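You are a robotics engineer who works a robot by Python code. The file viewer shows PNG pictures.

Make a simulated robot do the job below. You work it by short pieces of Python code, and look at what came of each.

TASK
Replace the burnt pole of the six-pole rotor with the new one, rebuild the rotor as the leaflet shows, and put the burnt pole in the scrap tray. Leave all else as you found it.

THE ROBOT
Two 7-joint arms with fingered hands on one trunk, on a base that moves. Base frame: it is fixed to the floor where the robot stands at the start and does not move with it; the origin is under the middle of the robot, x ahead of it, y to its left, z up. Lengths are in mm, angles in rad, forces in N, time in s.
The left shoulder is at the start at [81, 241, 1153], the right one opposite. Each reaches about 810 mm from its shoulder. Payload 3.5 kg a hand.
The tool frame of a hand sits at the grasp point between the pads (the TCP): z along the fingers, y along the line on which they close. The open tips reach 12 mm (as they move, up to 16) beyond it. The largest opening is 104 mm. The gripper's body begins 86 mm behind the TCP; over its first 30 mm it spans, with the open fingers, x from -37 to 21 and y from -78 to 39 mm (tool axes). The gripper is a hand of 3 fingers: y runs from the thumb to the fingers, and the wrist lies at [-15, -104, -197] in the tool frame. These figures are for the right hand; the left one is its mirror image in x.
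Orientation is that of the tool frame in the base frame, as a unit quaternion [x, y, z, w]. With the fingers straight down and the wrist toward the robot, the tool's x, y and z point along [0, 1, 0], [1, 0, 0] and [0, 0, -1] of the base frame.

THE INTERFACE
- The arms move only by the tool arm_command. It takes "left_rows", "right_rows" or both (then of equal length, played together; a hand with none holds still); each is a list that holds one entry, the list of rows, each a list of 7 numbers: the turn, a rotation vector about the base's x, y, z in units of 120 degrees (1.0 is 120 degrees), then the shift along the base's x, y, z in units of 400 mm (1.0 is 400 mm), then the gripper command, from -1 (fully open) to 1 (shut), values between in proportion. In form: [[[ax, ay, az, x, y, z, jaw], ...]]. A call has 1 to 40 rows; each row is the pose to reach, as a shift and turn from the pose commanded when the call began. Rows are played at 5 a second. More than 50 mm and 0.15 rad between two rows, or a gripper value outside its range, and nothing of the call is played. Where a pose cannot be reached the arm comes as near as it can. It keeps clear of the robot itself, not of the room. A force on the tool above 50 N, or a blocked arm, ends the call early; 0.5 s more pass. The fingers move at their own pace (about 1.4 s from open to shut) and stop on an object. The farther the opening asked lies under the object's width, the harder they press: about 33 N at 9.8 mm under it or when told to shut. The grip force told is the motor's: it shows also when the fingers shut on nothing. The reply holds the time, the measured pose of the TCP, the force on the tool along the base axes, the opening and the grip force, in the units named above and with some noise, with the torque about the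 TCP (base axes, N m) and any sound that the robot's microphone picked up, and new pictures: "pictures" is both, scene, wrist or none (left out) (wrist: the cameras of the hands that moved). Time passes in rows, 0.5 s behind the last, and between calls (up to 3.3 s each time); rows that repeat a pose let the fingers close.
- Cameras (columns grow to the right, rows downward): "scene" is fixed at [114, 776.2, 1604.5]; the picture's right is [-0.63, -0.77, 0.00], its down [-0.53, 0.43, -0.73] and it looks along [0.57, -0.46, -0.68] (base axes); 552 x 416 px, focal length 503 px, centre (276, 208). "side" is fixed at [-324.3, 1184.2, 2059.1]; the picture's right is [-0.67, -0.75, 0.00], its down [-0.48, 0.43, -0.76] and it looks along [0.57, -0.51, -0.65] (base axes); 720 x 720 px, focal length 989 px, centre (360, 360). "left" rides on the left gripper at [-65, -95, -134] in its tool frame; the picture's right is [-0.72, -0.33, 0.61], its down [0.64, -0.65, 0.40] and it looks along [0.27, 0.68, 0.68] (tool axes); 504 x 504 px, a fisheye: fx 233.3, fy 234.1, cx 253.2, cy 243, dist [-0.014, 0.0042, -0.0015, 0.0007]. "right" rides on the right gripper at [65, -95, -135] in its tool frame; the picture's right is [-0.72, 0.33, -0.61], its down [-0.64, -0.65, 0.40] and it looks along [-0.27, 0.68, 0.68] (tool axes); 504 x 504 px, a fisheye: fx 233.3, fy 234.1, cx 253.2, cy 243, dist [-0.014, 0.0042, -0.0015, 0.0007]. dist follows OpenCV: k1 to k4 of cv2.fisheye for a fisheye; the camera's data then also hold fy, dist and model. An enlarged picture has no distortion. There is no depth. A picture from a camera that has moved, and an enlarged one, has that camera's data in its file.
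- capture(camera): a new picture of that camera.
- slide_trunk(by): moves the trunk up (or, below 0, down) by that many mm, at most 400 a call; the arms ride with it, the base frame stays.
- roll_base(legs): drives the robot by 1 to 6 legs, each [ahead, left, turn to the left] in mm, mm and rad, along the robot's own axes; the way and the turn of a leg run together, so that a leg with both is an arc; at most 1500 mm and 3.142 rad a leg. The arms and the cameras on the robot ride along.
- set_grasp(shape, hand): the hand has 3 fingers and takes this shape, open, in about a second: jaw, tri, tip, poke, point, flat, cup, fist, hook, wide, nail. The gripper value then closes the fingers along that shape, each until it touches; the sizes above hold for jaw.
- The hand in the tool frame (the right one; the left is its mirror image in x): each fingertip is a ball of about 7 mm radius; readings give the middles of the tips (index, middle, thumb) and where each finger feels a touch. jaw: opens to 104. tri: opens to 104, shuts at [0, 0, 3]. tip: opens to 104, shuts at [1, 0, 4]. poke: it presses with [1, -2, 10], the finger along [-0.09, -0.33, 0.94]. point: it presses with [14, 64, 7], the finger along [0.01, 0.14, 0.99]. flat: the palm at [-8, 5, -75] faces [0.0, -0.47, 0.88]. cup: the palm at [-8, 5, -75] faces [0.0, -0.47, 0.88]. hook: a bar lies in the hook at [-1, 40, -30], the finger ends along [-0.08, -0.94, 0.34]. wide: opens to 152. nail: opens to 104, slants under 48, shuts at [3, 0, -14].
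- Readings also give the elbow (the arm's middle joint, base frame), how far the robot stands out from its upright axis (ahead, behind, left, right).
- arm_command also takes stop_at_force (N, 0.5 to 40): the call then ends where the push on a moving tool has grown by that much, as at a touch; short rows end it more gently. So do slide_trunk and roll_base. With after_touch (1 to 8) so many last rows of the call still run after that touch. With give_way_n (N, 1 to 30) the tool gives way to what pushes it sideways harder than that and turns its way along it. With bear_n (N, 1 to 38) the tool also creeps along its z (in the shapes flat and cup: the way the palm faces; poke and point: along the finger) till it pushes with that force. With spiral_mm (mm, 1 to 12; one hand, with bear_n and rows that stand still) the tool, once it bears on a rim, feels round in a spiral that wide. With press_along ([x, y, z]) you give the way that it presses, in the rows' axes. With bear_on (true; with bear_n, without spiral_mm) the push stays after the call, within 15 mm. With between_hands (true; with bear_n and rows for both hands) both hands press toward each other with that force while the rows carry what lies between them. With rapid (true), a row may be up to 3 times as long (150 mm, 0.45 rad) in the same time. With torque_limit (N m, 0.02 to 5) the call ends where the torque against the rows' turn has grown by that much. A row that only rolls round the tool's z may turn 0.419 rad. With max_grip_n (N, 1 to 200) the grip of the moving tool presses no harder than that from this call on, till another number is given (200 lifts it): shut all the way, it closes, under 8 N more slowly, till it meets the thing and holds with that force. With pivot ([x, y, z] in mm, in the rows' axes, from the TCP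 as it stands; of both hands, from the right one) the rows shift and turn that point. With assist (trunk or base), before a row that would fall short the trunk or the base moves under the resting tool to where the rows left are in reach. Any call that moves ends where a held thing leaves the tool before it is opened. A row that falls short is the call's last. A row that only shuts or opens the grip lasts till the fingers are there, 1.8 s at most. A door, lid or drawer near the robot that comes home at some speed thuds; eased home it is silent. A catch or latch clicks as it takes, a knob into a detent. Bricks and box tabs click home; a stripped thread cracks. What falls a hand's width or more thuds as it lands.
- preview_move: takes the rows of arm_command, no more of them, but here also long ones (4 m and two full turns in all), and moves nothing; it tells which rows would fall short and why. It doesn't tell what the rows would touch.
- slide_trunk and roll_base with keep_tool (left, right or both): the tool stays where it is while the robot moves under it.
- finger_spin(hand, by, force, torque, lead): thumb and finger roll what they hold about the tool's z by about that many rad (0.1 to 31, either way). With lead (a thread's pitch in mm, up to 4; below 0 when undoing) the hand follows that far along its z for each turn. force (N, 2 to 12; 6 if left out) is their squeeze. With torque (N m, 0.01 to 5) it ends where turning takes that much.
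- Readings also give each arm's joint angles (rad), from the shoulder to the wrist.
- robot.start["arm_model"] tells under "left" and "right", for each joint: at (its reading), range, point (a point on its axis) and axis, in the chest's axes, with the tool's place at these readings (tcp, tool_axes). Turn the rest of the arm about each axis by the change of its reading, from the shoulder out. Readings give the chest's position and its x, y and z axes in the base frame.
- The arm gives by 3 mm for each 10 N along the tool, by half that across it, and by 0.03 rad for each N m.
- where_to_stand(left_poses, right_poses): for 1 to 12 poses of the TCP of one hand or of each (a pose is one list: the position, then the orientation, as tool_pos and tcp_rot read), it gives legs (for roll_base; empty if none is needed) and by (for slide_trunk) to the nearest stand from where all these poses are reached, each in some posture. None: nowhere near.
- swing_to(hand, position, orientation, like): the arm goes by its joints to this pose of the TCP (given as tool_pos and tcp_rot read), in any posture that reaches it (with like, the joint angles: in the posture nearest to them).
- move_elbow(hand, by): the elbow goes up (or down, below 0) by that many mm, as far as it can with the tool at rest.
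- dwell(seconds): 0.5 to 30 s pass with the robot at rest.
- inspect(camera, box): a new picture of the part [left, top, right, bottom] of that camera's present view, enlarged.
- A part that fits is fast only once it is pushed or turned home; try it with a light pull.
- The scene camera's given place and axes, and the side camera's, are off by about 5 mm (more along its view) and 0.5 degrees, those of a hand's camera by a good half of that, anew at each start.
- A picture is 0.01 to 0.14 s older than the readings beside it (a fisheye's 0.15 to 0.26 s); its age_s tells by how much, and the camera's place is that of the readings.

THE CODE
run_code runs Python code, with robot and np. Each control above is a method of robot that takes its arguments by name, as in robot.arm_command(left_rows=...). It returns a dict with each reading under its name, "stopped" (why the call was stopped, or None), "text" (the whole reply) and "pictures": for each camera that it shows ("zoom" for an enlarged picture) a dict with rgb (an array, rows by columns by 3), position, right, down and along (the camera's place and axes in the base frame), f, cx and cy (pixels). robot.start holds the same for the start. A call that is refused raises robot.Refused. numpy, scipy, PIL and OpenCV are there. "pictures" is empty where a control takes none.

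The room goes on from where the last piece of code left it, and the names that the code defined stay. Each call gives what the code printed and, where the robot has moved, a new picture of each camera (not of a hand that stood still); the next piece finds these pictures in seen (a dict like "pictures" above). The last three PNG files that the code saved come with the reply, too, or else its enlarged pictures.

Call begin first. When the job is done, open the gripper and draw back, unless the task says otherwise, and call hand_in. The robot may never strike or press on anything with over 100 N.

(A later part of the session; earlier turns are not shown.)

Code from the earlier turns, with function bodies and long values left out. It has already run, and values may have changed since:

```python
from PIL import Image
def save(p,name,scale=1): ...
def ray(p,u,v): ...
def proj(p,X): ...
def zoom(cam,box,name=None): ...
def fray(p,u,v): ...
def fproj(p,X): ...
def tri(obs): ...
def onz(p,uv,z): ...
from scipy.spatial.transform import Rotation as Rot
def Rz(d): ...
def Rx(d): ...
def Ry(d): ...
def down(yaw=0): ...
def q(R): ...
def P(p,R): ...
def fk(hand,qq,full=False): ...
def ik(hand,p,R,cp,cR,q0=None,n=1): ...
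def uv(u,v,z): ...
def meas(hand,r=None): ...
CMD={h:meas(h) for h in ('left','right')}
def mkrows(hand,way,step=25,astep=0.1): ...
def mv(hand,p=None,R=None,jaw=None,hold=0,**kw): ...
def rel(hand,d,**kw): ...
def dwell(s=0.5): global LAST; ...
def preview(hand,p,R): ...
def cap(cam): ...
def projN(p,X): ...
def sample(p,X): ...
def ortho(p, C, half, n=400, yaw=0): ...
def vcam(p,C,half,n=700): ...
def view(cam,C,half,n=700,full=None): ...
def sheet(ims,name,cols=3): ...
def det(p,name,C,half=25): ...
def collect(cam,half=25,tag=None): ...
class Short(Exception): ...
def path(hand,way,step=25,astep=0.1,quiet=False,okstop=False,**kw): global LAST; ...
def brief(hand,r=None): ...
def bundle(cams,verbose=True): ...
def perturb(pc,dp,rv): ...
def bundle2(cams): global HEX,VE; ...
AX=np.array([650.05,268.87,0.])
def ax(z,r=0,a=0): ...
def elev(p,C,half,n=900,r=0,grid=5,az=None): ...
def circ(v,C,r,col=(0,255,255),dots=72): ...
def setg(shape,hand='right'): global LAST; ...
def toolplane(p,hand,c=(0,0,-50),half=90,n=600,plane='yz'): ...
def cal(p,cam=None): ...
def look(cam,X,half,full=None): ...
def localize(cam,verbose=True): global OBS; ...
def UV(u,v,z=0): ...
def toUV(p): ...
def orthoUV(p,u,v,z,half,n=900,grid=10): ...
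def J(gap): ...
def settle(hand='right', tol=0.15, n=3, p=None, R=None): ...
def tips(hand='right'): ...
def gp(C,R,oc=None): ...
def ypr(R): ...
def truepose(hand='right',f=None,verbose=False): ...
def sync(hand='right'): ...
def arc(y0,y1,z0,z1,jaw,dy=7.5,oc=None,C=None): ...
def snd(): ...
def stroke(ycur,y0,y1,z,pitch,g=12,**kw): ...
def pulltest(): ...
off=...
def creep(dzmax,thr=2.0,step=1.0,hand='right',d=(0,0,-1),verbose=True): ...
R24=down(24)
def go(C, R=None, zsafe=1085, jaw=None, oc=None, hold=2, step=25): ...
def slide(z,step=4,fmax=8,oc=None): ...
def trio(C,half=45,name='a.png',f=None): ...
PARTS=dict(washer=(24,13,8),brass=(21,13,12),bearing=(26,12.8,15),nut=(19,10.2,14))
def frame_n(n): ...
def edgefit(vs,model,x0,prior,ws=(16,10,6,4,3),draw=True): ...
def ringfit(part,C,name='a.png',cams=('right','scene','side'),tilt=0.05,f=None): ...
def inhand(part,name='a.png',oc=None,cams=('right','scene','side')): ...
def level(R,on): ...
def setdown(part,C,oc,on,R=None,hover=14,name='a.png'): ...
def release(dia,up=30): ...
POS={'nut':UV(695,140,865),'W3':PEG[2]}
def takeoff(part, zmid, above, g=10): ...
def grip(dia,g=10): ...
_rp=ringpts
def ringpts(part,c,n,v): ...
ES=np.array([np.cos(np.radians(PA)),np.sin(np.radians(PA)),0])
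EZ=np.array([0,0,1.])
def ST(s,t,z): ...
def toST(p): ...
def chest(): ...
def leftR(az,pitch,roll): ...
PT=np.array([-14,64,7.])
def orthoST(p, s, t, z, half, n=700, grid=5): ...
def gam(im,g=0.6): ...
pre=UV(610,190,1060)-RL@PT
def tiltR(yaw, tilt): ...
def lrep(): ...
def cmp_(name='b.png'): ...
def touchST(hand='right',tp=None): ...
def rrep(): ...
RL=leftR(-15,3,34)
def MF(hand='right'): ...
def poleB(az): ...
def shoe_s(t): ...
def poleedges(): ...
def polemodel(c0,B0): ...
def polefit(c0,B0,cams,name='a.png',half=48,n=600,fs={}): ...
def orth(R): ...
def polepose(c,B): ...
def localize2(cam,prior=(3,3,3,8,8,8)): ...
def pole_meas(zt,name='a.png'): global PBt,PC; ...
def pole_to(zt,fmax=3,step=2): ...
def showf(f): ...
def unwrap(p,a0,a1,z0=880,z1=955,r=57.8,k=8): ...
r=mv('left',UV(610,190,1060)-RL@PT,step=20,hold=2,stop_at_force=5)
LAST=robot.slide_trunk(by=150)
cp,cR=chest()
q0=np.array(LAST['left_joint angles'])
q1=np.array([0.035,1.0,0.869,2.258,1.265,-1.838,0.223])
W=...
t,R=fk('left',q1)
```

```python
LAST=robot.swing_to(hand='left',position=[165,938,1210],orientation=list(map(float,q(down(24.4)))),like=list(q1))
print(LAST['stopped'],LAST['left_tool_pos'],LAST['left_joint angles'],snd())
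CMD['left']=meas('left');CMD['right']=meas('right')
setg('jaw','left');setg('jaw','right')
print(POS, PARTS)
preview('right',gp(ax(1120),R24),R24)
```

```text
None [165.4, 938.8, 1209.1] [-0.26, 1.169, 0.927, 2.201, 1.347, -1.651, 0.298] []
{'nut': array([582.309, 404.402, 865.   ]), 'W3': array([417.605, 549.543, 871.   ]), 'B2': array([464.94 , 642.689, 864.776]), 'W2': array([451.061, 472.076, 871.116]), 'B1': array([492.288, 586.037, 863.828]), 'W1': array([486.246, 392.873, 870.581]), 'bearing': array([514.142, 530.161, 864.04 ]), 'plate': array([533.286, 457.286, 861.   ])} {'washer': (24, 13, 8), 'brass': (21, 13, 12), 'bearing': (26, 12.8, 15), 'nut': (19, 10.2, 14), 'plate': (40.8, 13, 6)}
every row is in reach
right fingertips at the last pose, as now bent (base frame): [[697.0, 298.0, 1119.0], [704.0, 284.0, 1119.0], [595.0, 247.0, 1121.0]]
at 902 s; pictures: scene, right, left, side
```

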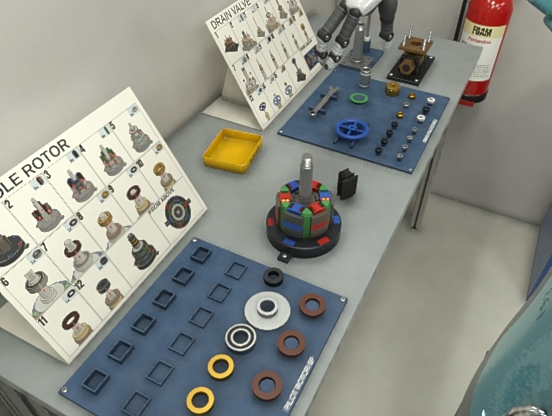

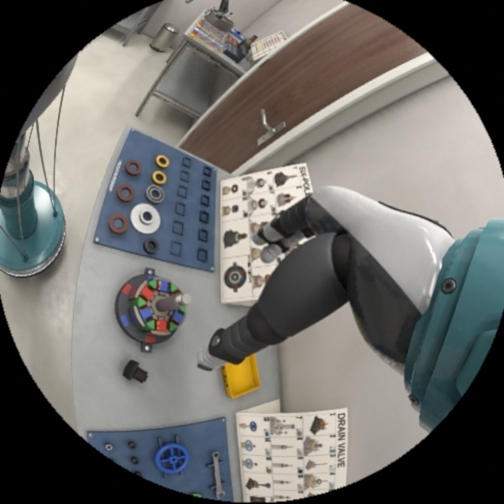

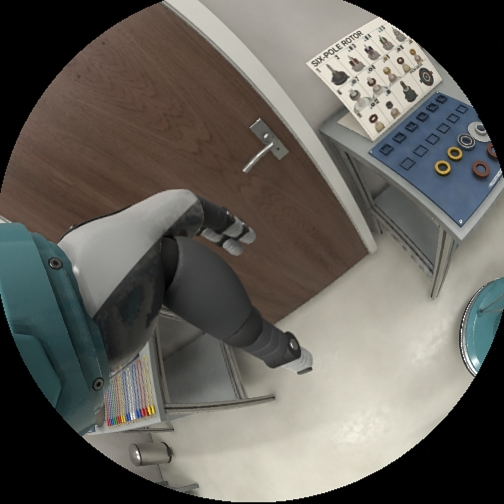

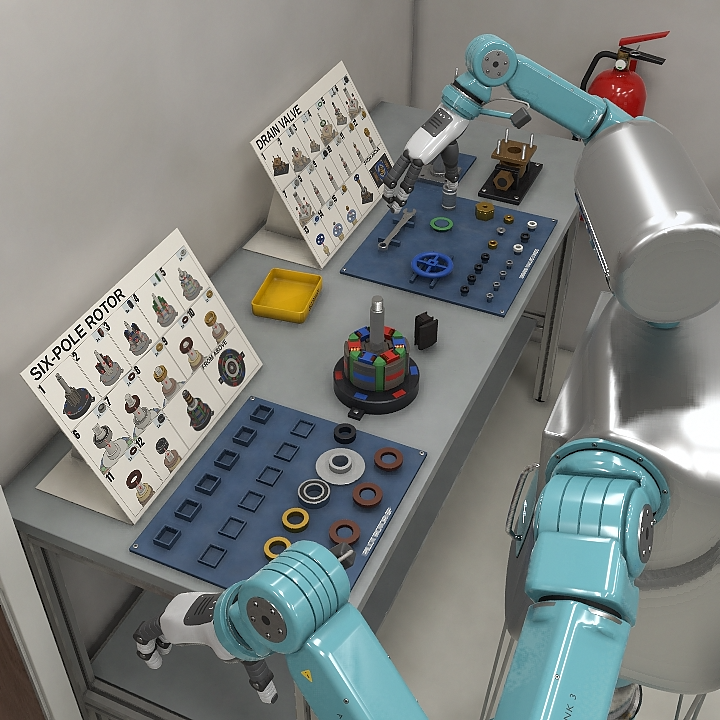

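```python
p=robot.inspect(camera='side',box=[15,220,275,530])['pictures']['zoom'];print(p['rgb'].shape)
Image.fromarray(p['rgb']).resize((p['rgb'].shape[1]*2,p['rgb'].shape[0]*2),Image.LANCZOS).save('a.png')
mv('right',gp(ax(1130),R24),R24,J(62),step=25,hold=2)
sync()
trio(ax(945),70,'b.png');
print(LAST['right_elbow'],LAST['chest position'])
```

```text
(720, 720, 3)
t908.4 right p[ 649.1  272.6 1133.1] ypr[23.8  0.1 -0.2] F[0.1, 0.1, 0.1] mF[0.03, -0.28, -0.02] M[-0.03, 0.0, -0.03] gap61.4 grip0.1 stop:None
sync [-1.17  0.04 -0.39] [-0.24  0.07 -0.17]
[411.1, -6.6, 1267.5] [61.8, 387.6, 1329.0]
at 909 s; pictures: scene, right, side, a.png, b.png
```

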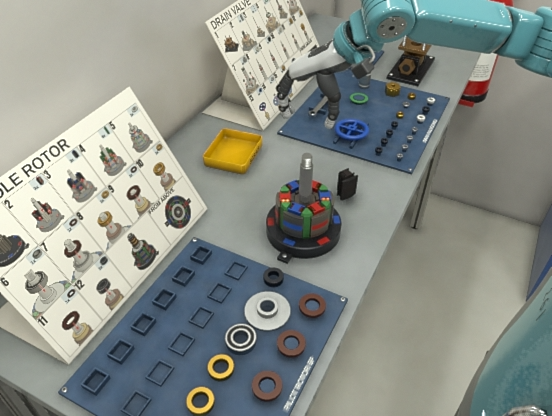

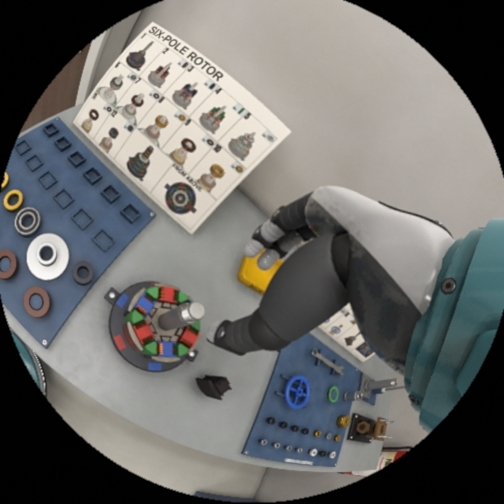

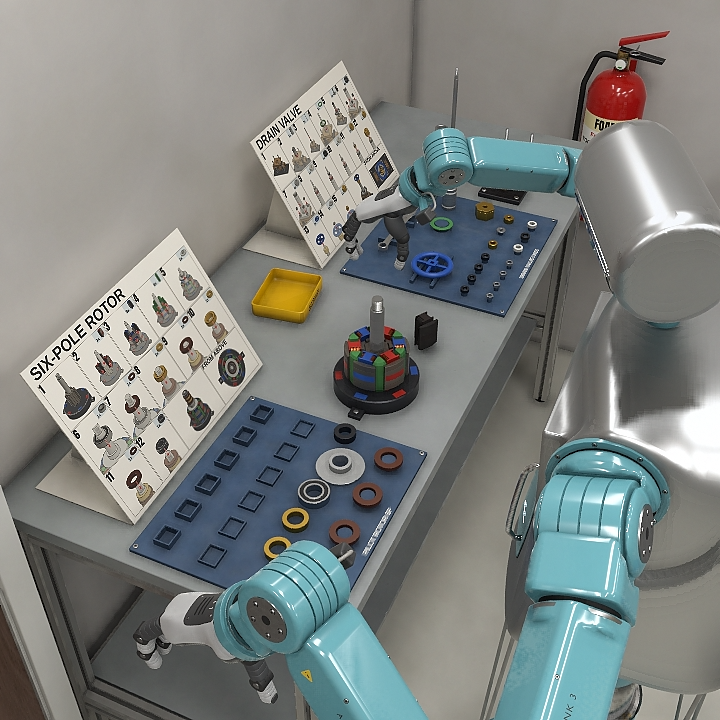

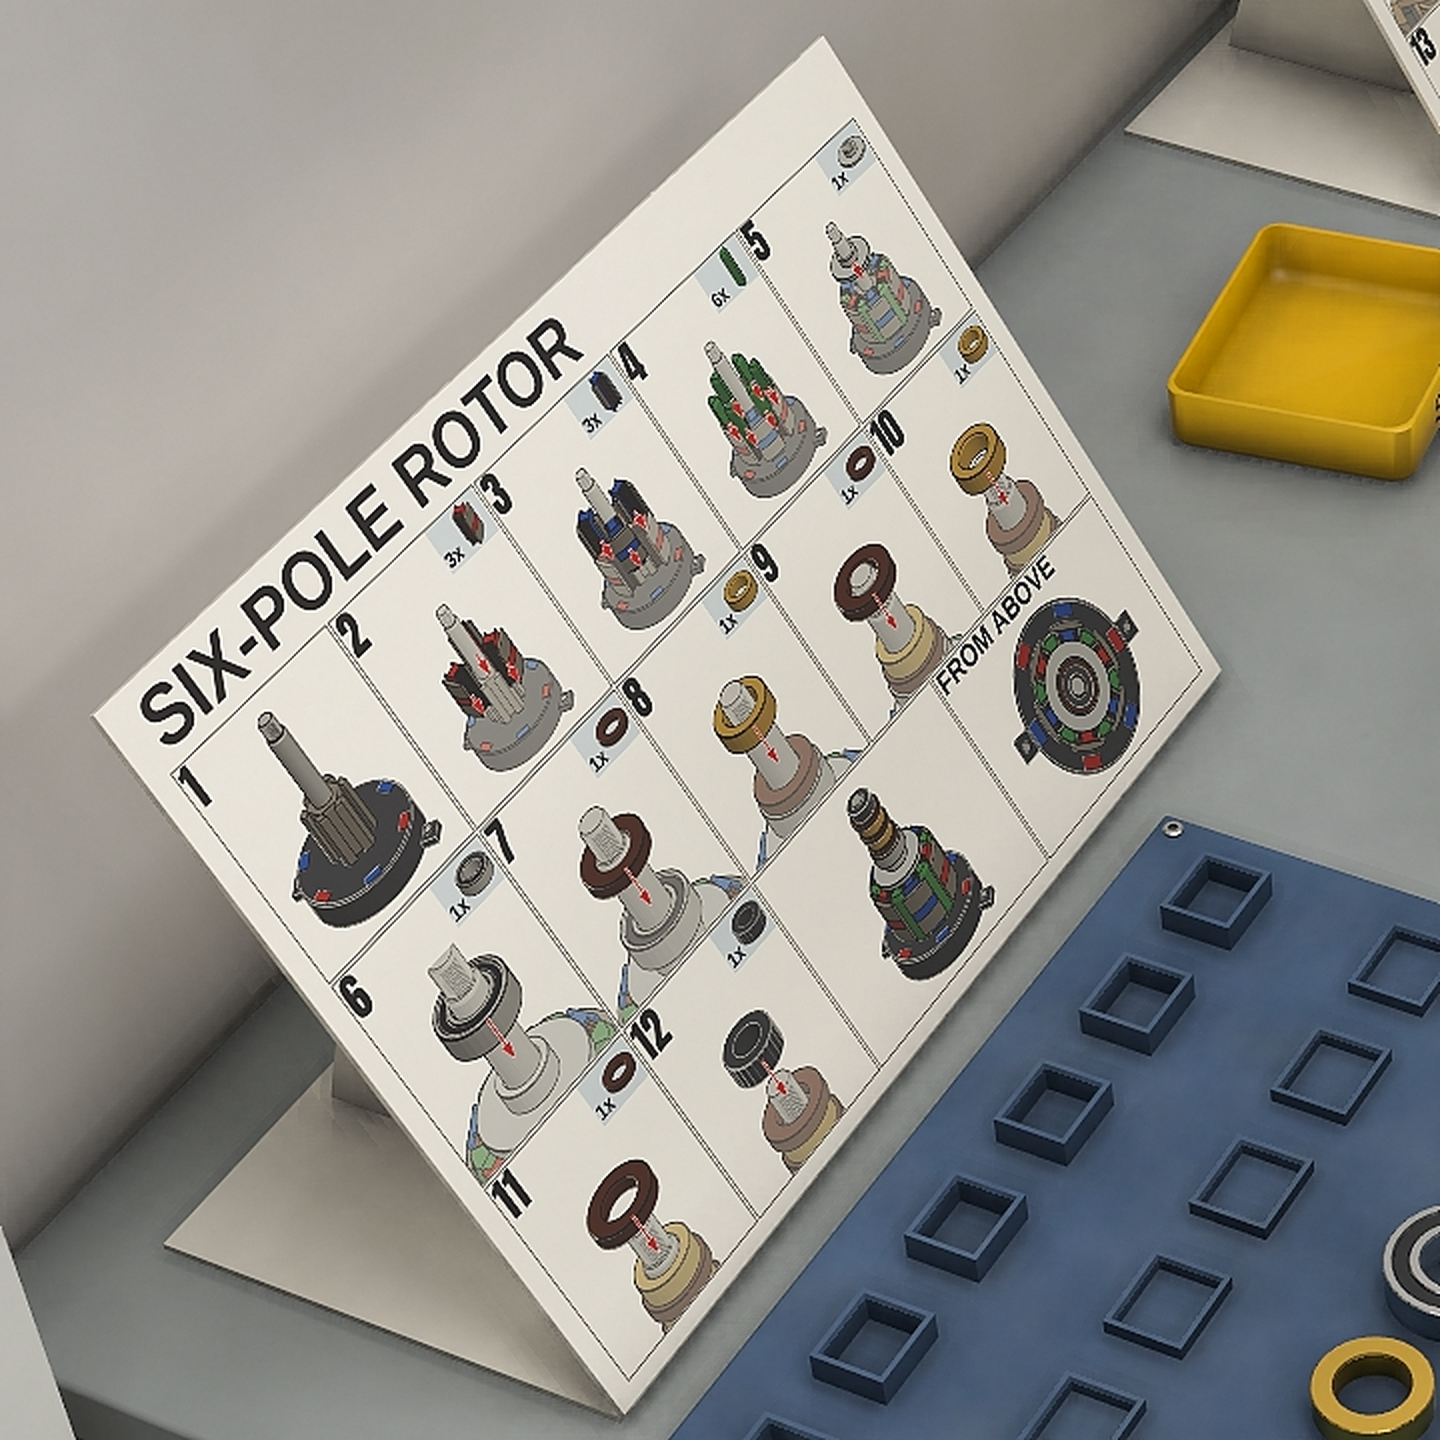

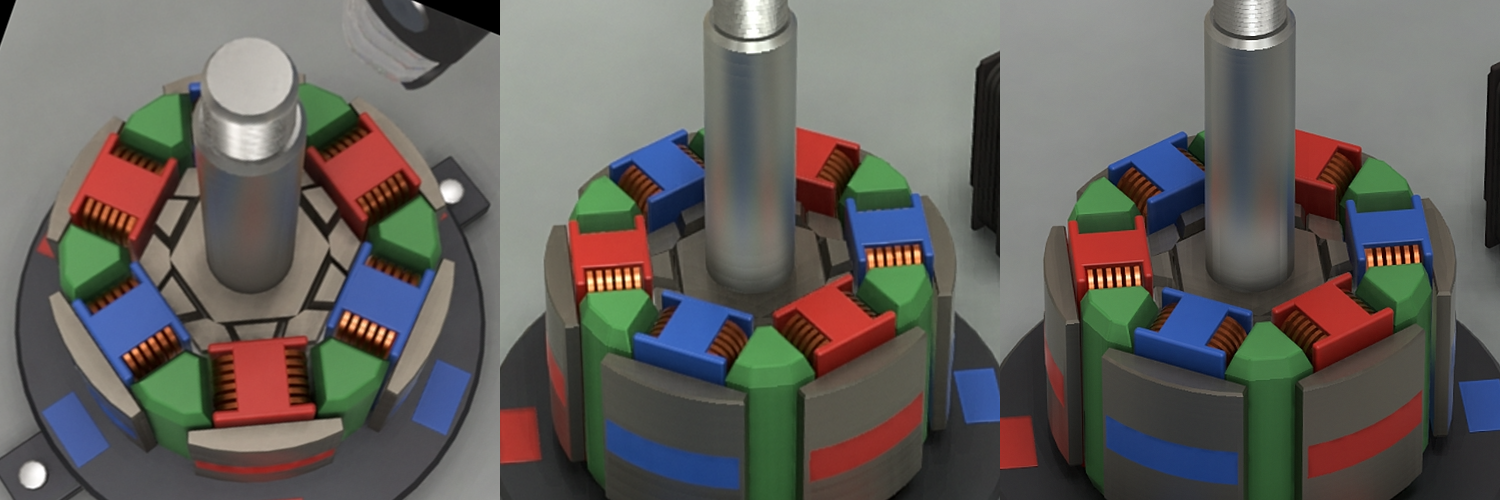

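```python
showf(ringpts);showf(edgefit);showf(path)
go(POS['plate']+[0,0,60],R24,zsafe=1110,jaw=J(62));sync()
c,n,f=ringfit('plate',POS['plate'],'a.png',tilt=0.002)
print(toUV(c),LAST['right_elbow'])
```

```text
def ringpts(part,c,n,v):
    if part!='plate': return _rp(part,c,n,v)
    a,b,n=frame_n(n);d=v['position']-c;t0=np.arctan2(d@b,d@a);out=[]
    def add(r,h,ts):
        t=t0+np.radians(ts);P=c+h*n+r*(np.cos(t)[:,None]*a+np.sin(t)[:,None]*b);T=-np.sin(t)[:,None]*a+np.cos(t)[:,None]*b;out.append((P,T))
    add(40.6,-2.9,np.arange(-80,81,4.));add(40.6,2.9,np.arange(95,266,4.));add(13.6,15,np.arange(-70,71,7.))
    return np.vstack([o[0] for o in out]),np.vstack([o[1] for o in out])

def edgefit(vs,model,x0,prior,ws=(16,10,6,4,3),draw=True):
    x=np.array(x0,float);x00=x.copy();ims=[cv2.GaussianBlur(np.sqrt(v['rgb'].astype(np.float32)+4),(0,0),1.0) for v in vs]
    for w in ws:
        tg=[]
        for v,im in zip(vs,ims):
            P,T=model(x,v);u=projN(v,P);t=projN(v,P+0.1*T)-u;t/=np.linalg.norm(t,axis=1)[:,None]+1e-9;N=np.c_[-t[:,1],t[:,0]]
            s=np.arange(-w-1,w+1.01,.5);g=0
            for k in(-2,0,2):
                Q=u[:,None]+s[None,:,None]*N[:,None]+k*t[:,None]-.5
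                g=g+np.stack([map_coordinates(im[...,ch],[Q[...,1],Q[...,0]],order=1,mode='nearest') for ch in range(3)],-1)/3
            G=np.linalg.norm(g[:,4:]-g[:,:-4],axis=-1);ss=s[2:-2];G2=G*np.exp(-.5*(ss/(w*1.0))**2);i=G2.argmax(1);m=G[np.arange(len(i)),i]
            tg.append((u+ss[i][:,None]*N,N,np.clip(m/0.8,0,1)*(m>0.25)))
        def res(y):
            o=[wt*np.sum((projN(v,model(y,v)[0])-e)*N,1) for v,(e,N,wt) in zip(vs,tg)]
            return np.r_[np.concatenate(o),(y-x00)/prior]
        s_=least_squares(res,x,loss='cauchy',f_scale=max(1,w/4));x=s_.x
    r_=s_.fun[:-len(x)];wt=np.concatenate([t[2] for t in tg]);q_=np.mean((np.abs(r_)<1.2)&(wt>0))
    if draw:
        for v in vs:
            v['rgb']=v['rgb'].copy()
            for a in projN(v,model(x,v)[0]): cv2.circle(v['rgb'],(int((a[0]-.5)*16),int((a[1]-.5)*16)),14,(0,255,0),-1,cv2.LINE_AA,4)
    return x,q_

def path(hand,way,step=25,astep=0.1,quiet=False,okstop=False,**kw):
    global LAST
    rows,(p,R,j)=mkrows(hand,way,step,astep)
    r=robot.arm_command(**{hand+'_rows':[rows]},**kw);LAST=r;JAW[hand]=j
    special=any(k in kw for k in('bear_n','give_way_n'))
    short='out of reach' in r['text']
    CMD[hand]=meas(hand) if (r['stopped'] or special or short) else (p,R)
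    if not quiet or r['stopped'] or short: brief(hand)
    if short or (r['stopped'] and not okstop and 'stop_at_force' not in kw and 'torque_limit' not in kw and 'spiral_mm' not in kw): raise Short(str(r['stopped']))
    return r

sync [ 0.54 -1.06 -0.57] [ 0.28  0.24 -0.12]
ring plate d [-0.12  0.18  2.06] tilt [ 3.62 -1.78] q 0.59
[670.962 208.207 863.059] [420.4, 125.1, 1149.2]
at 918 s; pictures: scene, right, side, a.png
```

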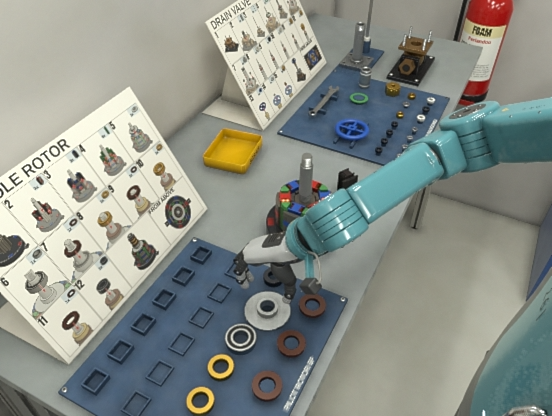

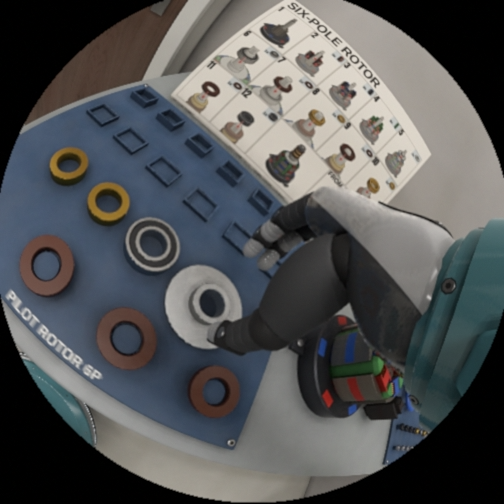

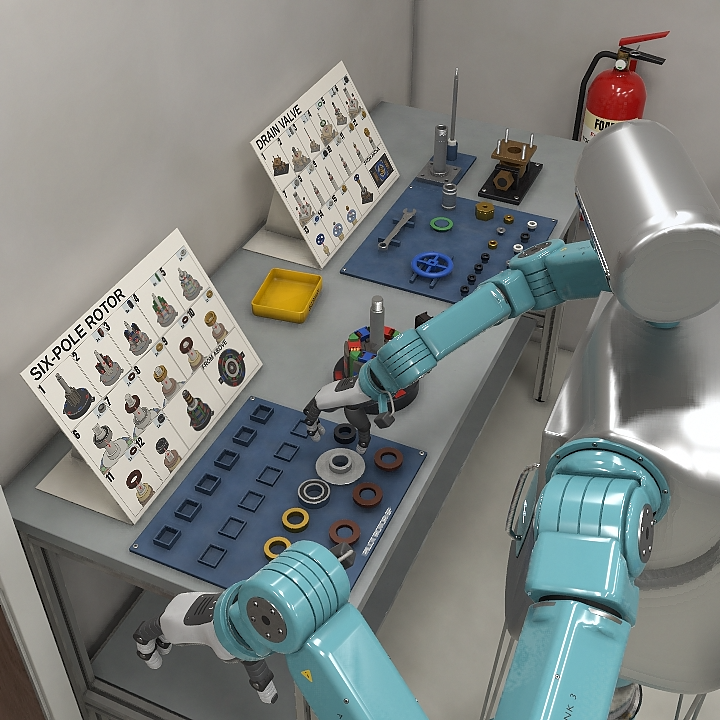

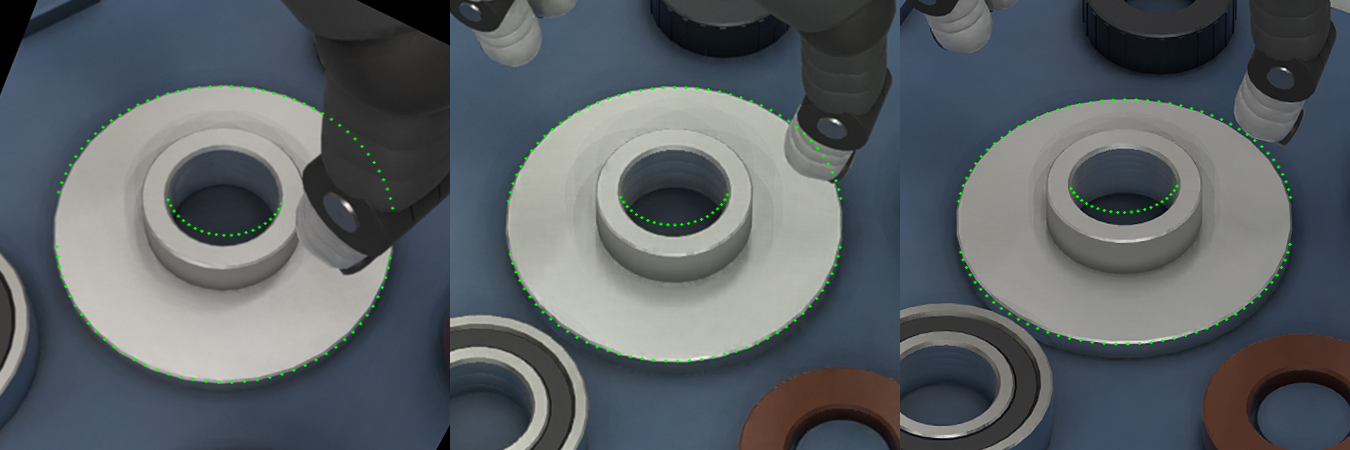

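```python
def ringpts(part,c,n,v):
    if part!='plate': return _rp(part,c,n,v)
    a,b,n=frame_n(n);d=v['position']-c;t0=np.arctan2(d@b,d@a);out=[]
    def add(r,h,ts):
        t=t0+np.radians(ts);P=c+h*n+r*(np.cos(t)[:,None]*a+np.sin(t)[:,None]*b);T=-np.sin(t)[:,None]*a+np.cos(t)[:,None]*b;out.append((P,T))
    add(40.6,2.7,np.arange(-80,81,5.));add(40.6,2.9,np.arange(95,266,4.));add(13.3,15,np.arange(-70,71,7.));add(19,3,np.arange(-60,61,8.))
    return np.vstack([o[0] for o in out]),np.vstack([o[1] for o in out])
c,n,f=ringfit('plate',POS['plate'],'a.png',tilt=0.01)
print(toUV(c));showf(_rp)
```

```text
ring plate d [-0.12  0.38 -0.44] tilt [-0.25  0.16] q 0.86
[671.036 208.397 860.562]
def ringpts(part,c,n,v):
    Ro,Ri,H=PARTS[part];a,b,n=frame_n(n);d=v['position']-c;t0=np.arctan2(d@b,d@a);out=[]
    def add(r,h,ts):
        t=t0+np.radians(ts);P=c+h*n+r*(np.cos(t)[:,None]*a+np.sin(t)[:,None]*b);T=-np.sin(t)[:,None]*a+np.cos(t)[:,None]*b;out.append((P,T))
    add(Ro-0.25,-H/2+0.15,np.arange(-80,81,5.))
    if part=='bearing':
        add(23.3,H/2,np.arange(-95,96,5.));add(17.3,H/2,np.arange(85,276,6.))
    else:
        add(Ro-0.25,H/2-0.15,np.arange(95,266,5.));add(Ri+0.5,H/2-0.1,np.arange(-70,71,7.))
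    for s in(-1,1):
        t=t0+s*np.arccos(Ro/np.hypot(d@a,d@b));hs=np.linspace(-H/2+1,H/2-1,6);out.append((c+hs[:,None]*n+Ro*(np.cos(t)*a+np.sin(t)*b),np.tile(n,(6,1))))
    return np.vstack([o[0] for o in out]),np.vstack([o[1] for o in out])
at 920 s; pictures: a.png
```

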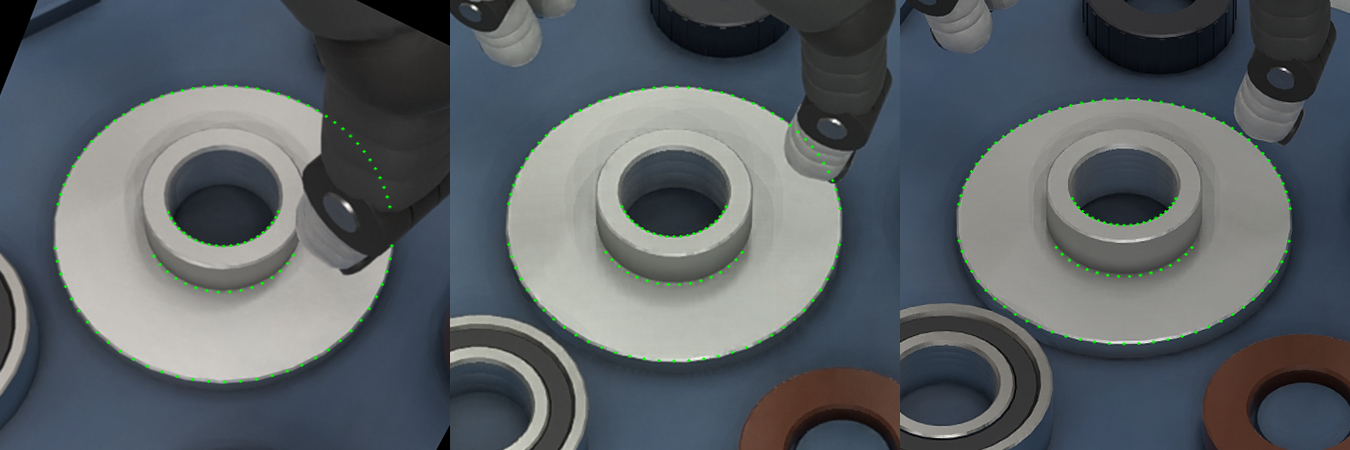

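```python
C=np.array([c[0],c[1],861.]);oc=np.array([-3.0,-0.2,16.0])
mv('right',gp(C+[0,0,14],R24,oc),R24,J(56),step=10,hold=2,quiet=True);sync()
mv('right',gp(C,R24,oc),R24,step=3,hold=3,stop_at_force=4)
if not LAST['stopped']:
    grip(38,14)
    rel('right',[0,0,25],step=5,hold=3);print(MF(),snd())
    oc,on=inhand('plate','a.png',oc)
```

```text
sync [ 0.28 -0.17  0.04] [-0.03 -0.1  -0.12]
t926.0 right p[532.  460.6 876.9] ypr[23.8 -0.2 -0.1] F[0.1, 0.8, -0.2] mF[0.23, 0.18, -0.14] M[0.03, 0.01, 0.03] gap56.0 grip0.0 stop:None
t929.1 right p[531.9 460.2 877.1] ypr[24.3 -0.2 -0.1] F[0.2, -0.5, 0.5] mF[-0.1, 0.05, 0.1] M[-0.01, -0.05, 0.01] gap30.1 grip14.3 stop:None
    right_touch: [[3.9, 16.0, 3.9], [-10.0, 16.8, 4.4], [-2.3, -18.6, 2.7]]
   tips [[6.6, 20.1, 3.6], [-12.2, 21.7, 3.5], [0.1, -24.2, 2.8]]
t930.8 right p[531.3 461.1 901.6] ypr[24.3 -0.2 -0.1] F[0.3, 0.0, -1.7] mF[-0.15, 0.09, -0.78] M[-0.01, 0.0, 0.0] gap30.0 grip13.6 stop:None
    right_touch: [[3.8, 16.0, 3.6], [-11.1, 17.1, 4.5], [-1.2, -18.4, 3.6]]
[-0.15  0.09 -0.78] []
true-cmd [-0.71  0.02 -0.4 ] [-0.06 -0.11  0.35]
ring plate d [-0.01 -0.68  0.06] tilt [ 0.59 -1.17] q 0.71
oc [-3.61 -0.49 15.95] on [-0.025  0.002 -1.   ]
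at 932 s; pictures: scene, right, side, a.png
```

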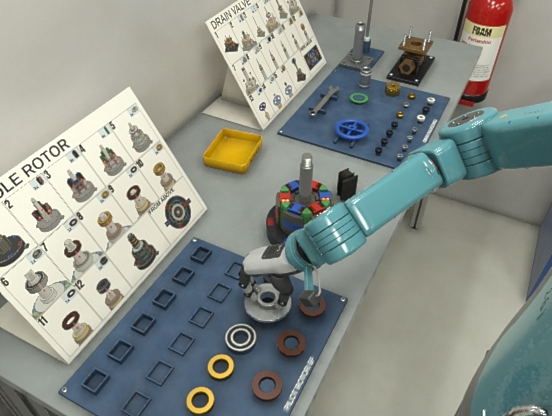

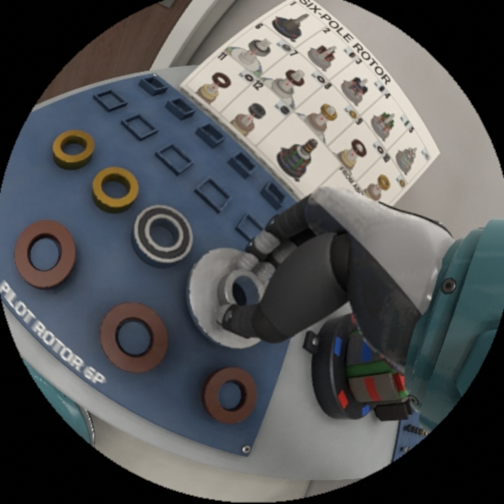

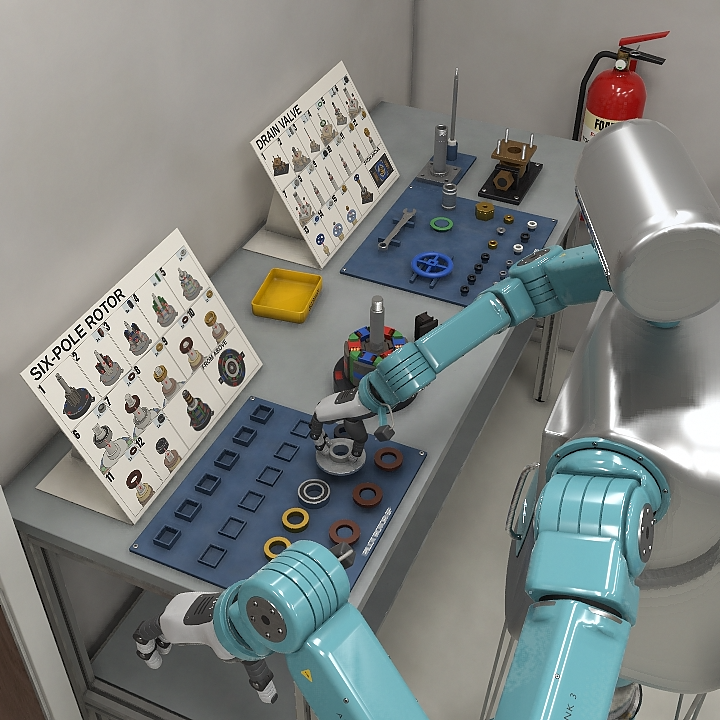

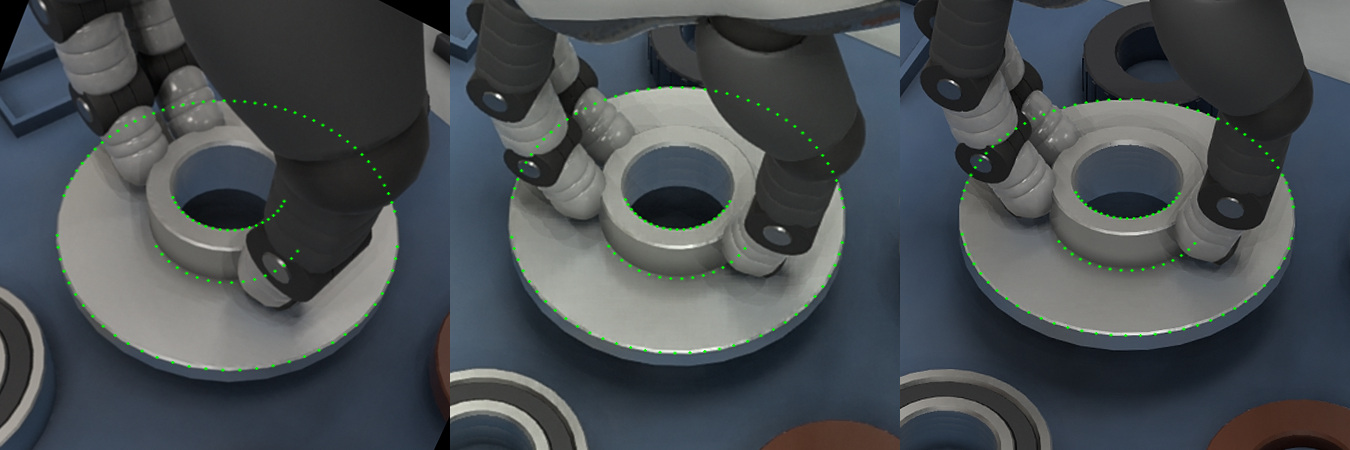

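```python
def over(part,oc,on,z=1062,name='a.png'):
    R=level(R24,on);go(ax(z),R,zsafe=max(1090,z+oc[2]+10),oc=oc,hold=3,step=20)
    oc,on=inhand(part,name,oc);off(oc,on);return oc,on
def off(oc,on):
    t,R=CMD['right'];c=t+R@oc;print('   off axis',(c-AX)[:2].round(2),'z',c[2].round(2),'tilt',np.degrees((R@on)[:2]).round(2))
def down_to(z,oc,on=None,step=2,fmax=3):
    R=CMD['right'][1] if on is None else level(CMD['right'][1],on)
    r=mv('right',gp(ax(z),R,oc),R,step=step,hold=3,stop_at_force=fmax,quiet=True);print('   to',z,'F',MF(),r['stopped'],snd());return not r['stopped']
oc,on=over('plate',oc,on,1064)
if down_to(1035,oc,on,step=3):
    oc,on=inhand('plate','b.png',oc);off(oc,on)
```

```text
true-cmd [0.42 0.27 0.51] [ 0.18  0.26 -0.11]
ring plate d [-0.18  0.1   0.15] tilt [-0.25  1.04] q 0.68
oc [-3.45 -0.61 15.8 ] on [-0.002  0.003 -1.   ]
   off axis [0.16 0.41] z 1064.64 tilt [-0.25  1.04]
   to 1035 F [ 0.05  0.08 -0.97] None []
true-cmd [0.28 0.23 0.37] [-0.31 -0.15  0.  ]
ring plate d [-0.04 -0.05 -0.15] tilt [-0.08  0.57] q 0.7
oc [-3.49 -0.67 15.95] on [ 0.002  0.006 -1.   ]
   off axis [0.28 0.09] z 1035.24 tilt [-0.08  0.57]
at 945 s; pictures: scene, right, side, a.png, b.png
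```

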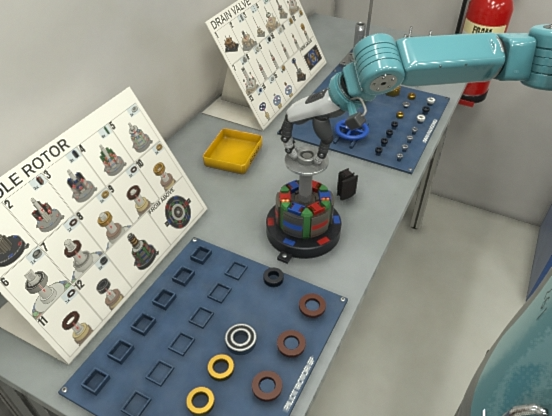

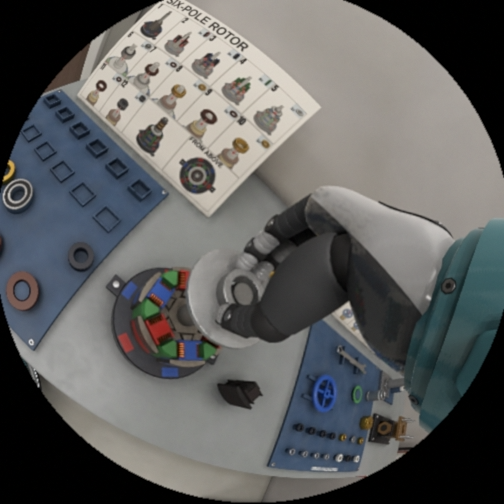

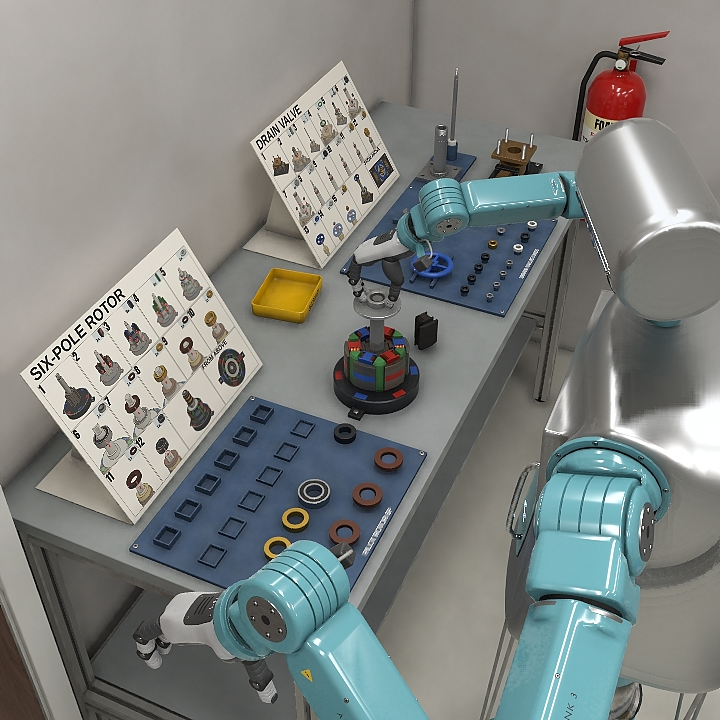

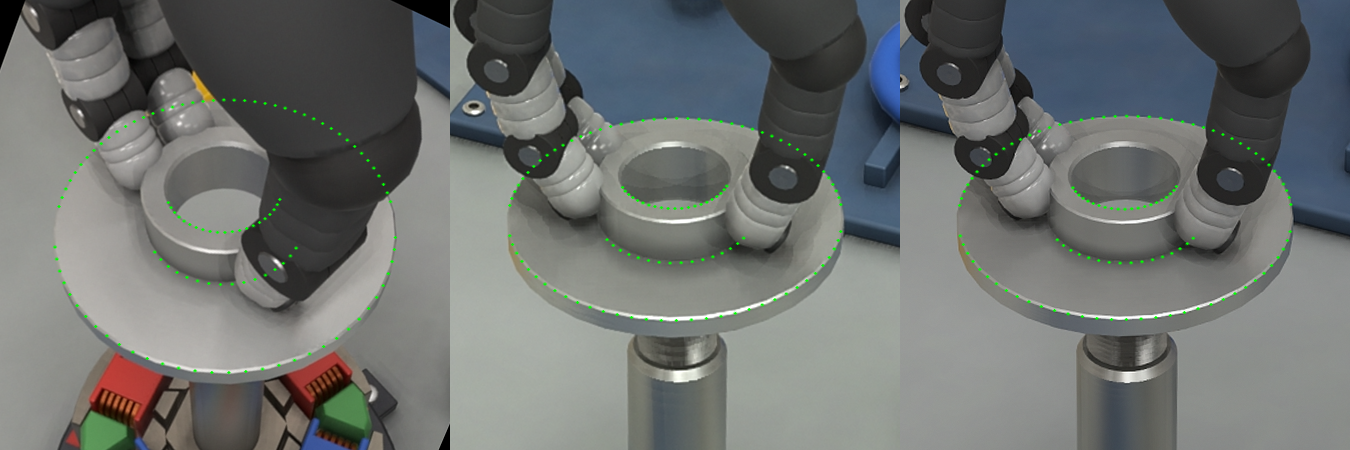

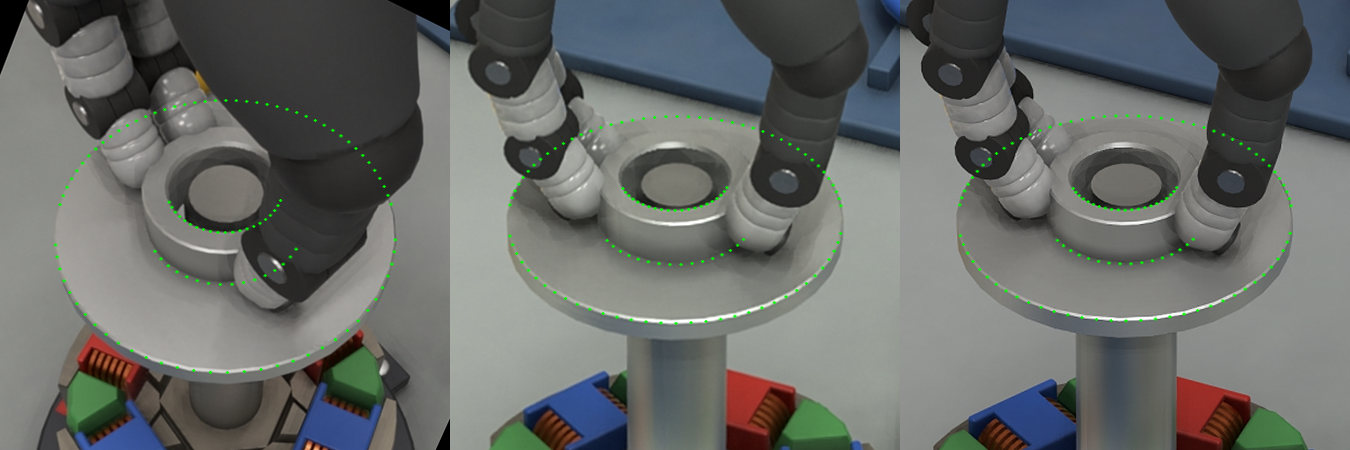

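```python
ok=down_to(1020,oc,on,step=1.5) and down_to(995,oc,step=3) and down_to(962,oc,step=3)
oc,on=inhand('plate','a.png',oc);off(oc,on)
```

```text
to 1020 F [ 0.1  -0.01 -1.06] None []
   to 995 F [-0.04  0.26 -0.66] None []
   to 962 F [ 0.17  0.12 -1.07] None []
true-cmd [-0.37  0.28 -0.37] [ 0.13 -0.08 -0.01]
ring plate d [ 0.27 -0.6   0.37] tilt [-1.33 -0.43] q 0.65
oc [-4.14 -0.67 15.57] on [ 0.006 -0.016 -1.   ]
   off axis [-0.09 -0.28] z 961.99 tilt [-1.33 -0.43]
at 956 s; pictures: scene, right, side, a.png
```

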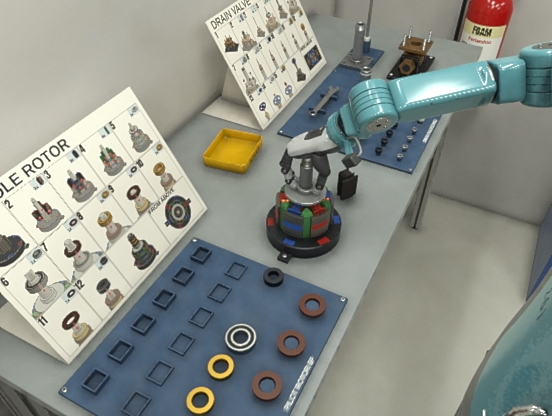

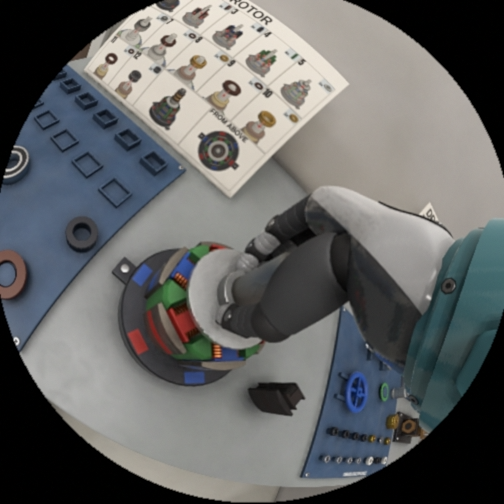

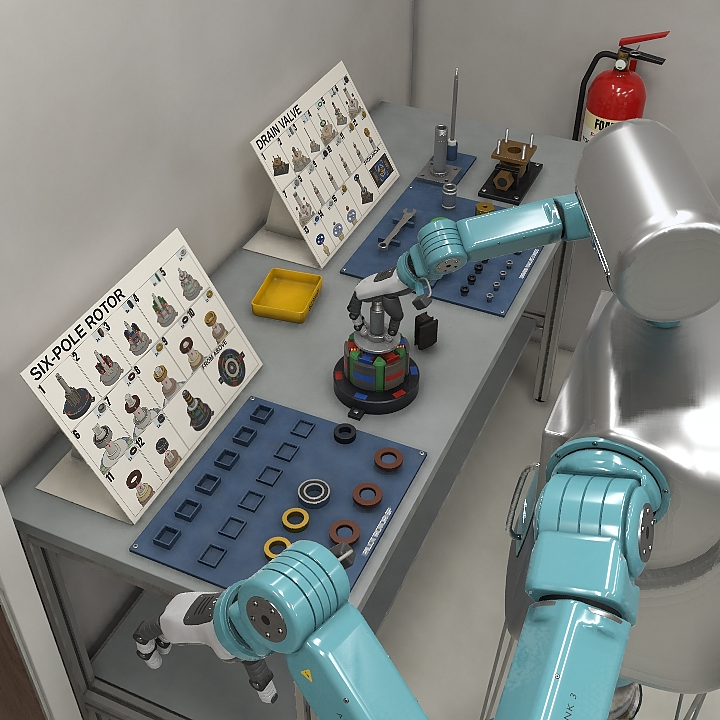

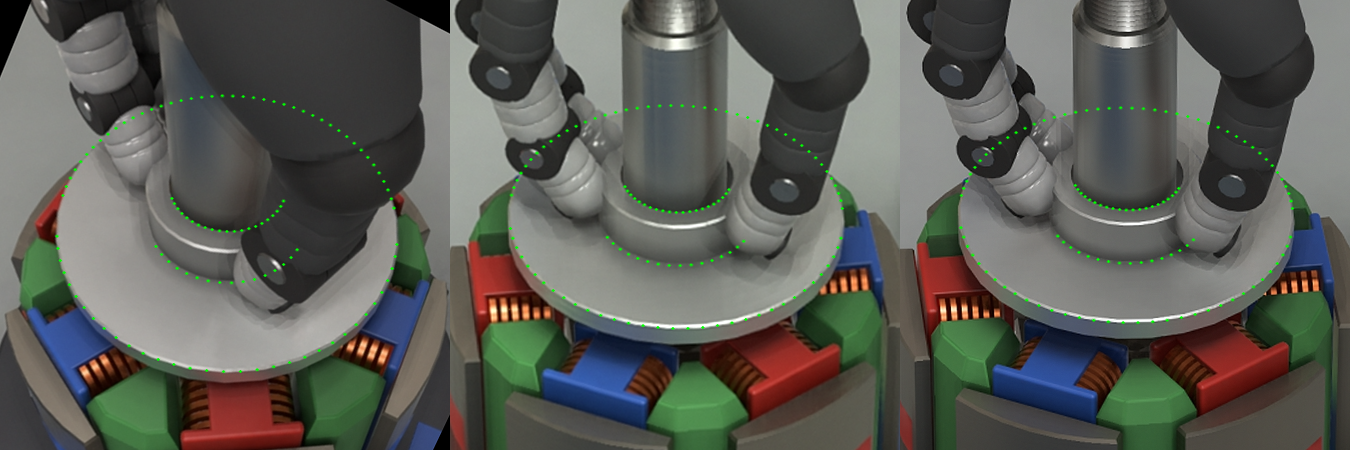

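```python
oc=np.array([-3.6,-0.65,15.8])
down_to(956,oc,step=2)
hit=creep(5,thr=1.5);print('rest z',(CMD['right'][0]+CMD['right'][1]@oc)[2],LAST.get('right_touch'))
if hit:
    rel('right',[0,0,0.6],hold=1,quiet=True)
    mv('right',jaw=J(54),hold=4,quiet=True)
    r=mv('right',gp(ax(1075),R24),R24,step=8,hold=2,stop_at_force=5)
    c,n,f=ringfit('plate',ax(953.3),'a.png',tilt=0.01);print(snd())
```

```text
to 956 F [-0.43  0.44 -0.93] None []
creep True f0 [-0.14  0.17 -0.9 ] [(970.8, [-0.2, 0.6, 0.1]), (969.8, [-0.3, 0.3, 0.3]), (968.8, [-1.4, 0.5, 0.9]), (967.8, [-0.2, 0.6, 1.9])] []
rest z 952.0 [[3.5, 16.1, 4.3], [-9.0, 17.4, 4.3], [-1.5, -18.7, 2.6]]
t971.9 right p[ 649.2  271.6 1078.7] ypr[23.8 -0.2 -0. ] F[-0.4, 0.2, 0.3] mF[0.36, -0.15, -0.09] M[-0.02, 0.03, 0.01] gap53.8 grip0.1 stop:None
ring plate d [ 0.5  -0.31 -0.63] tilt [-0.3   0.21] q 0.81
[]
at 973 s; pictures: scene, right, side, a.png
```

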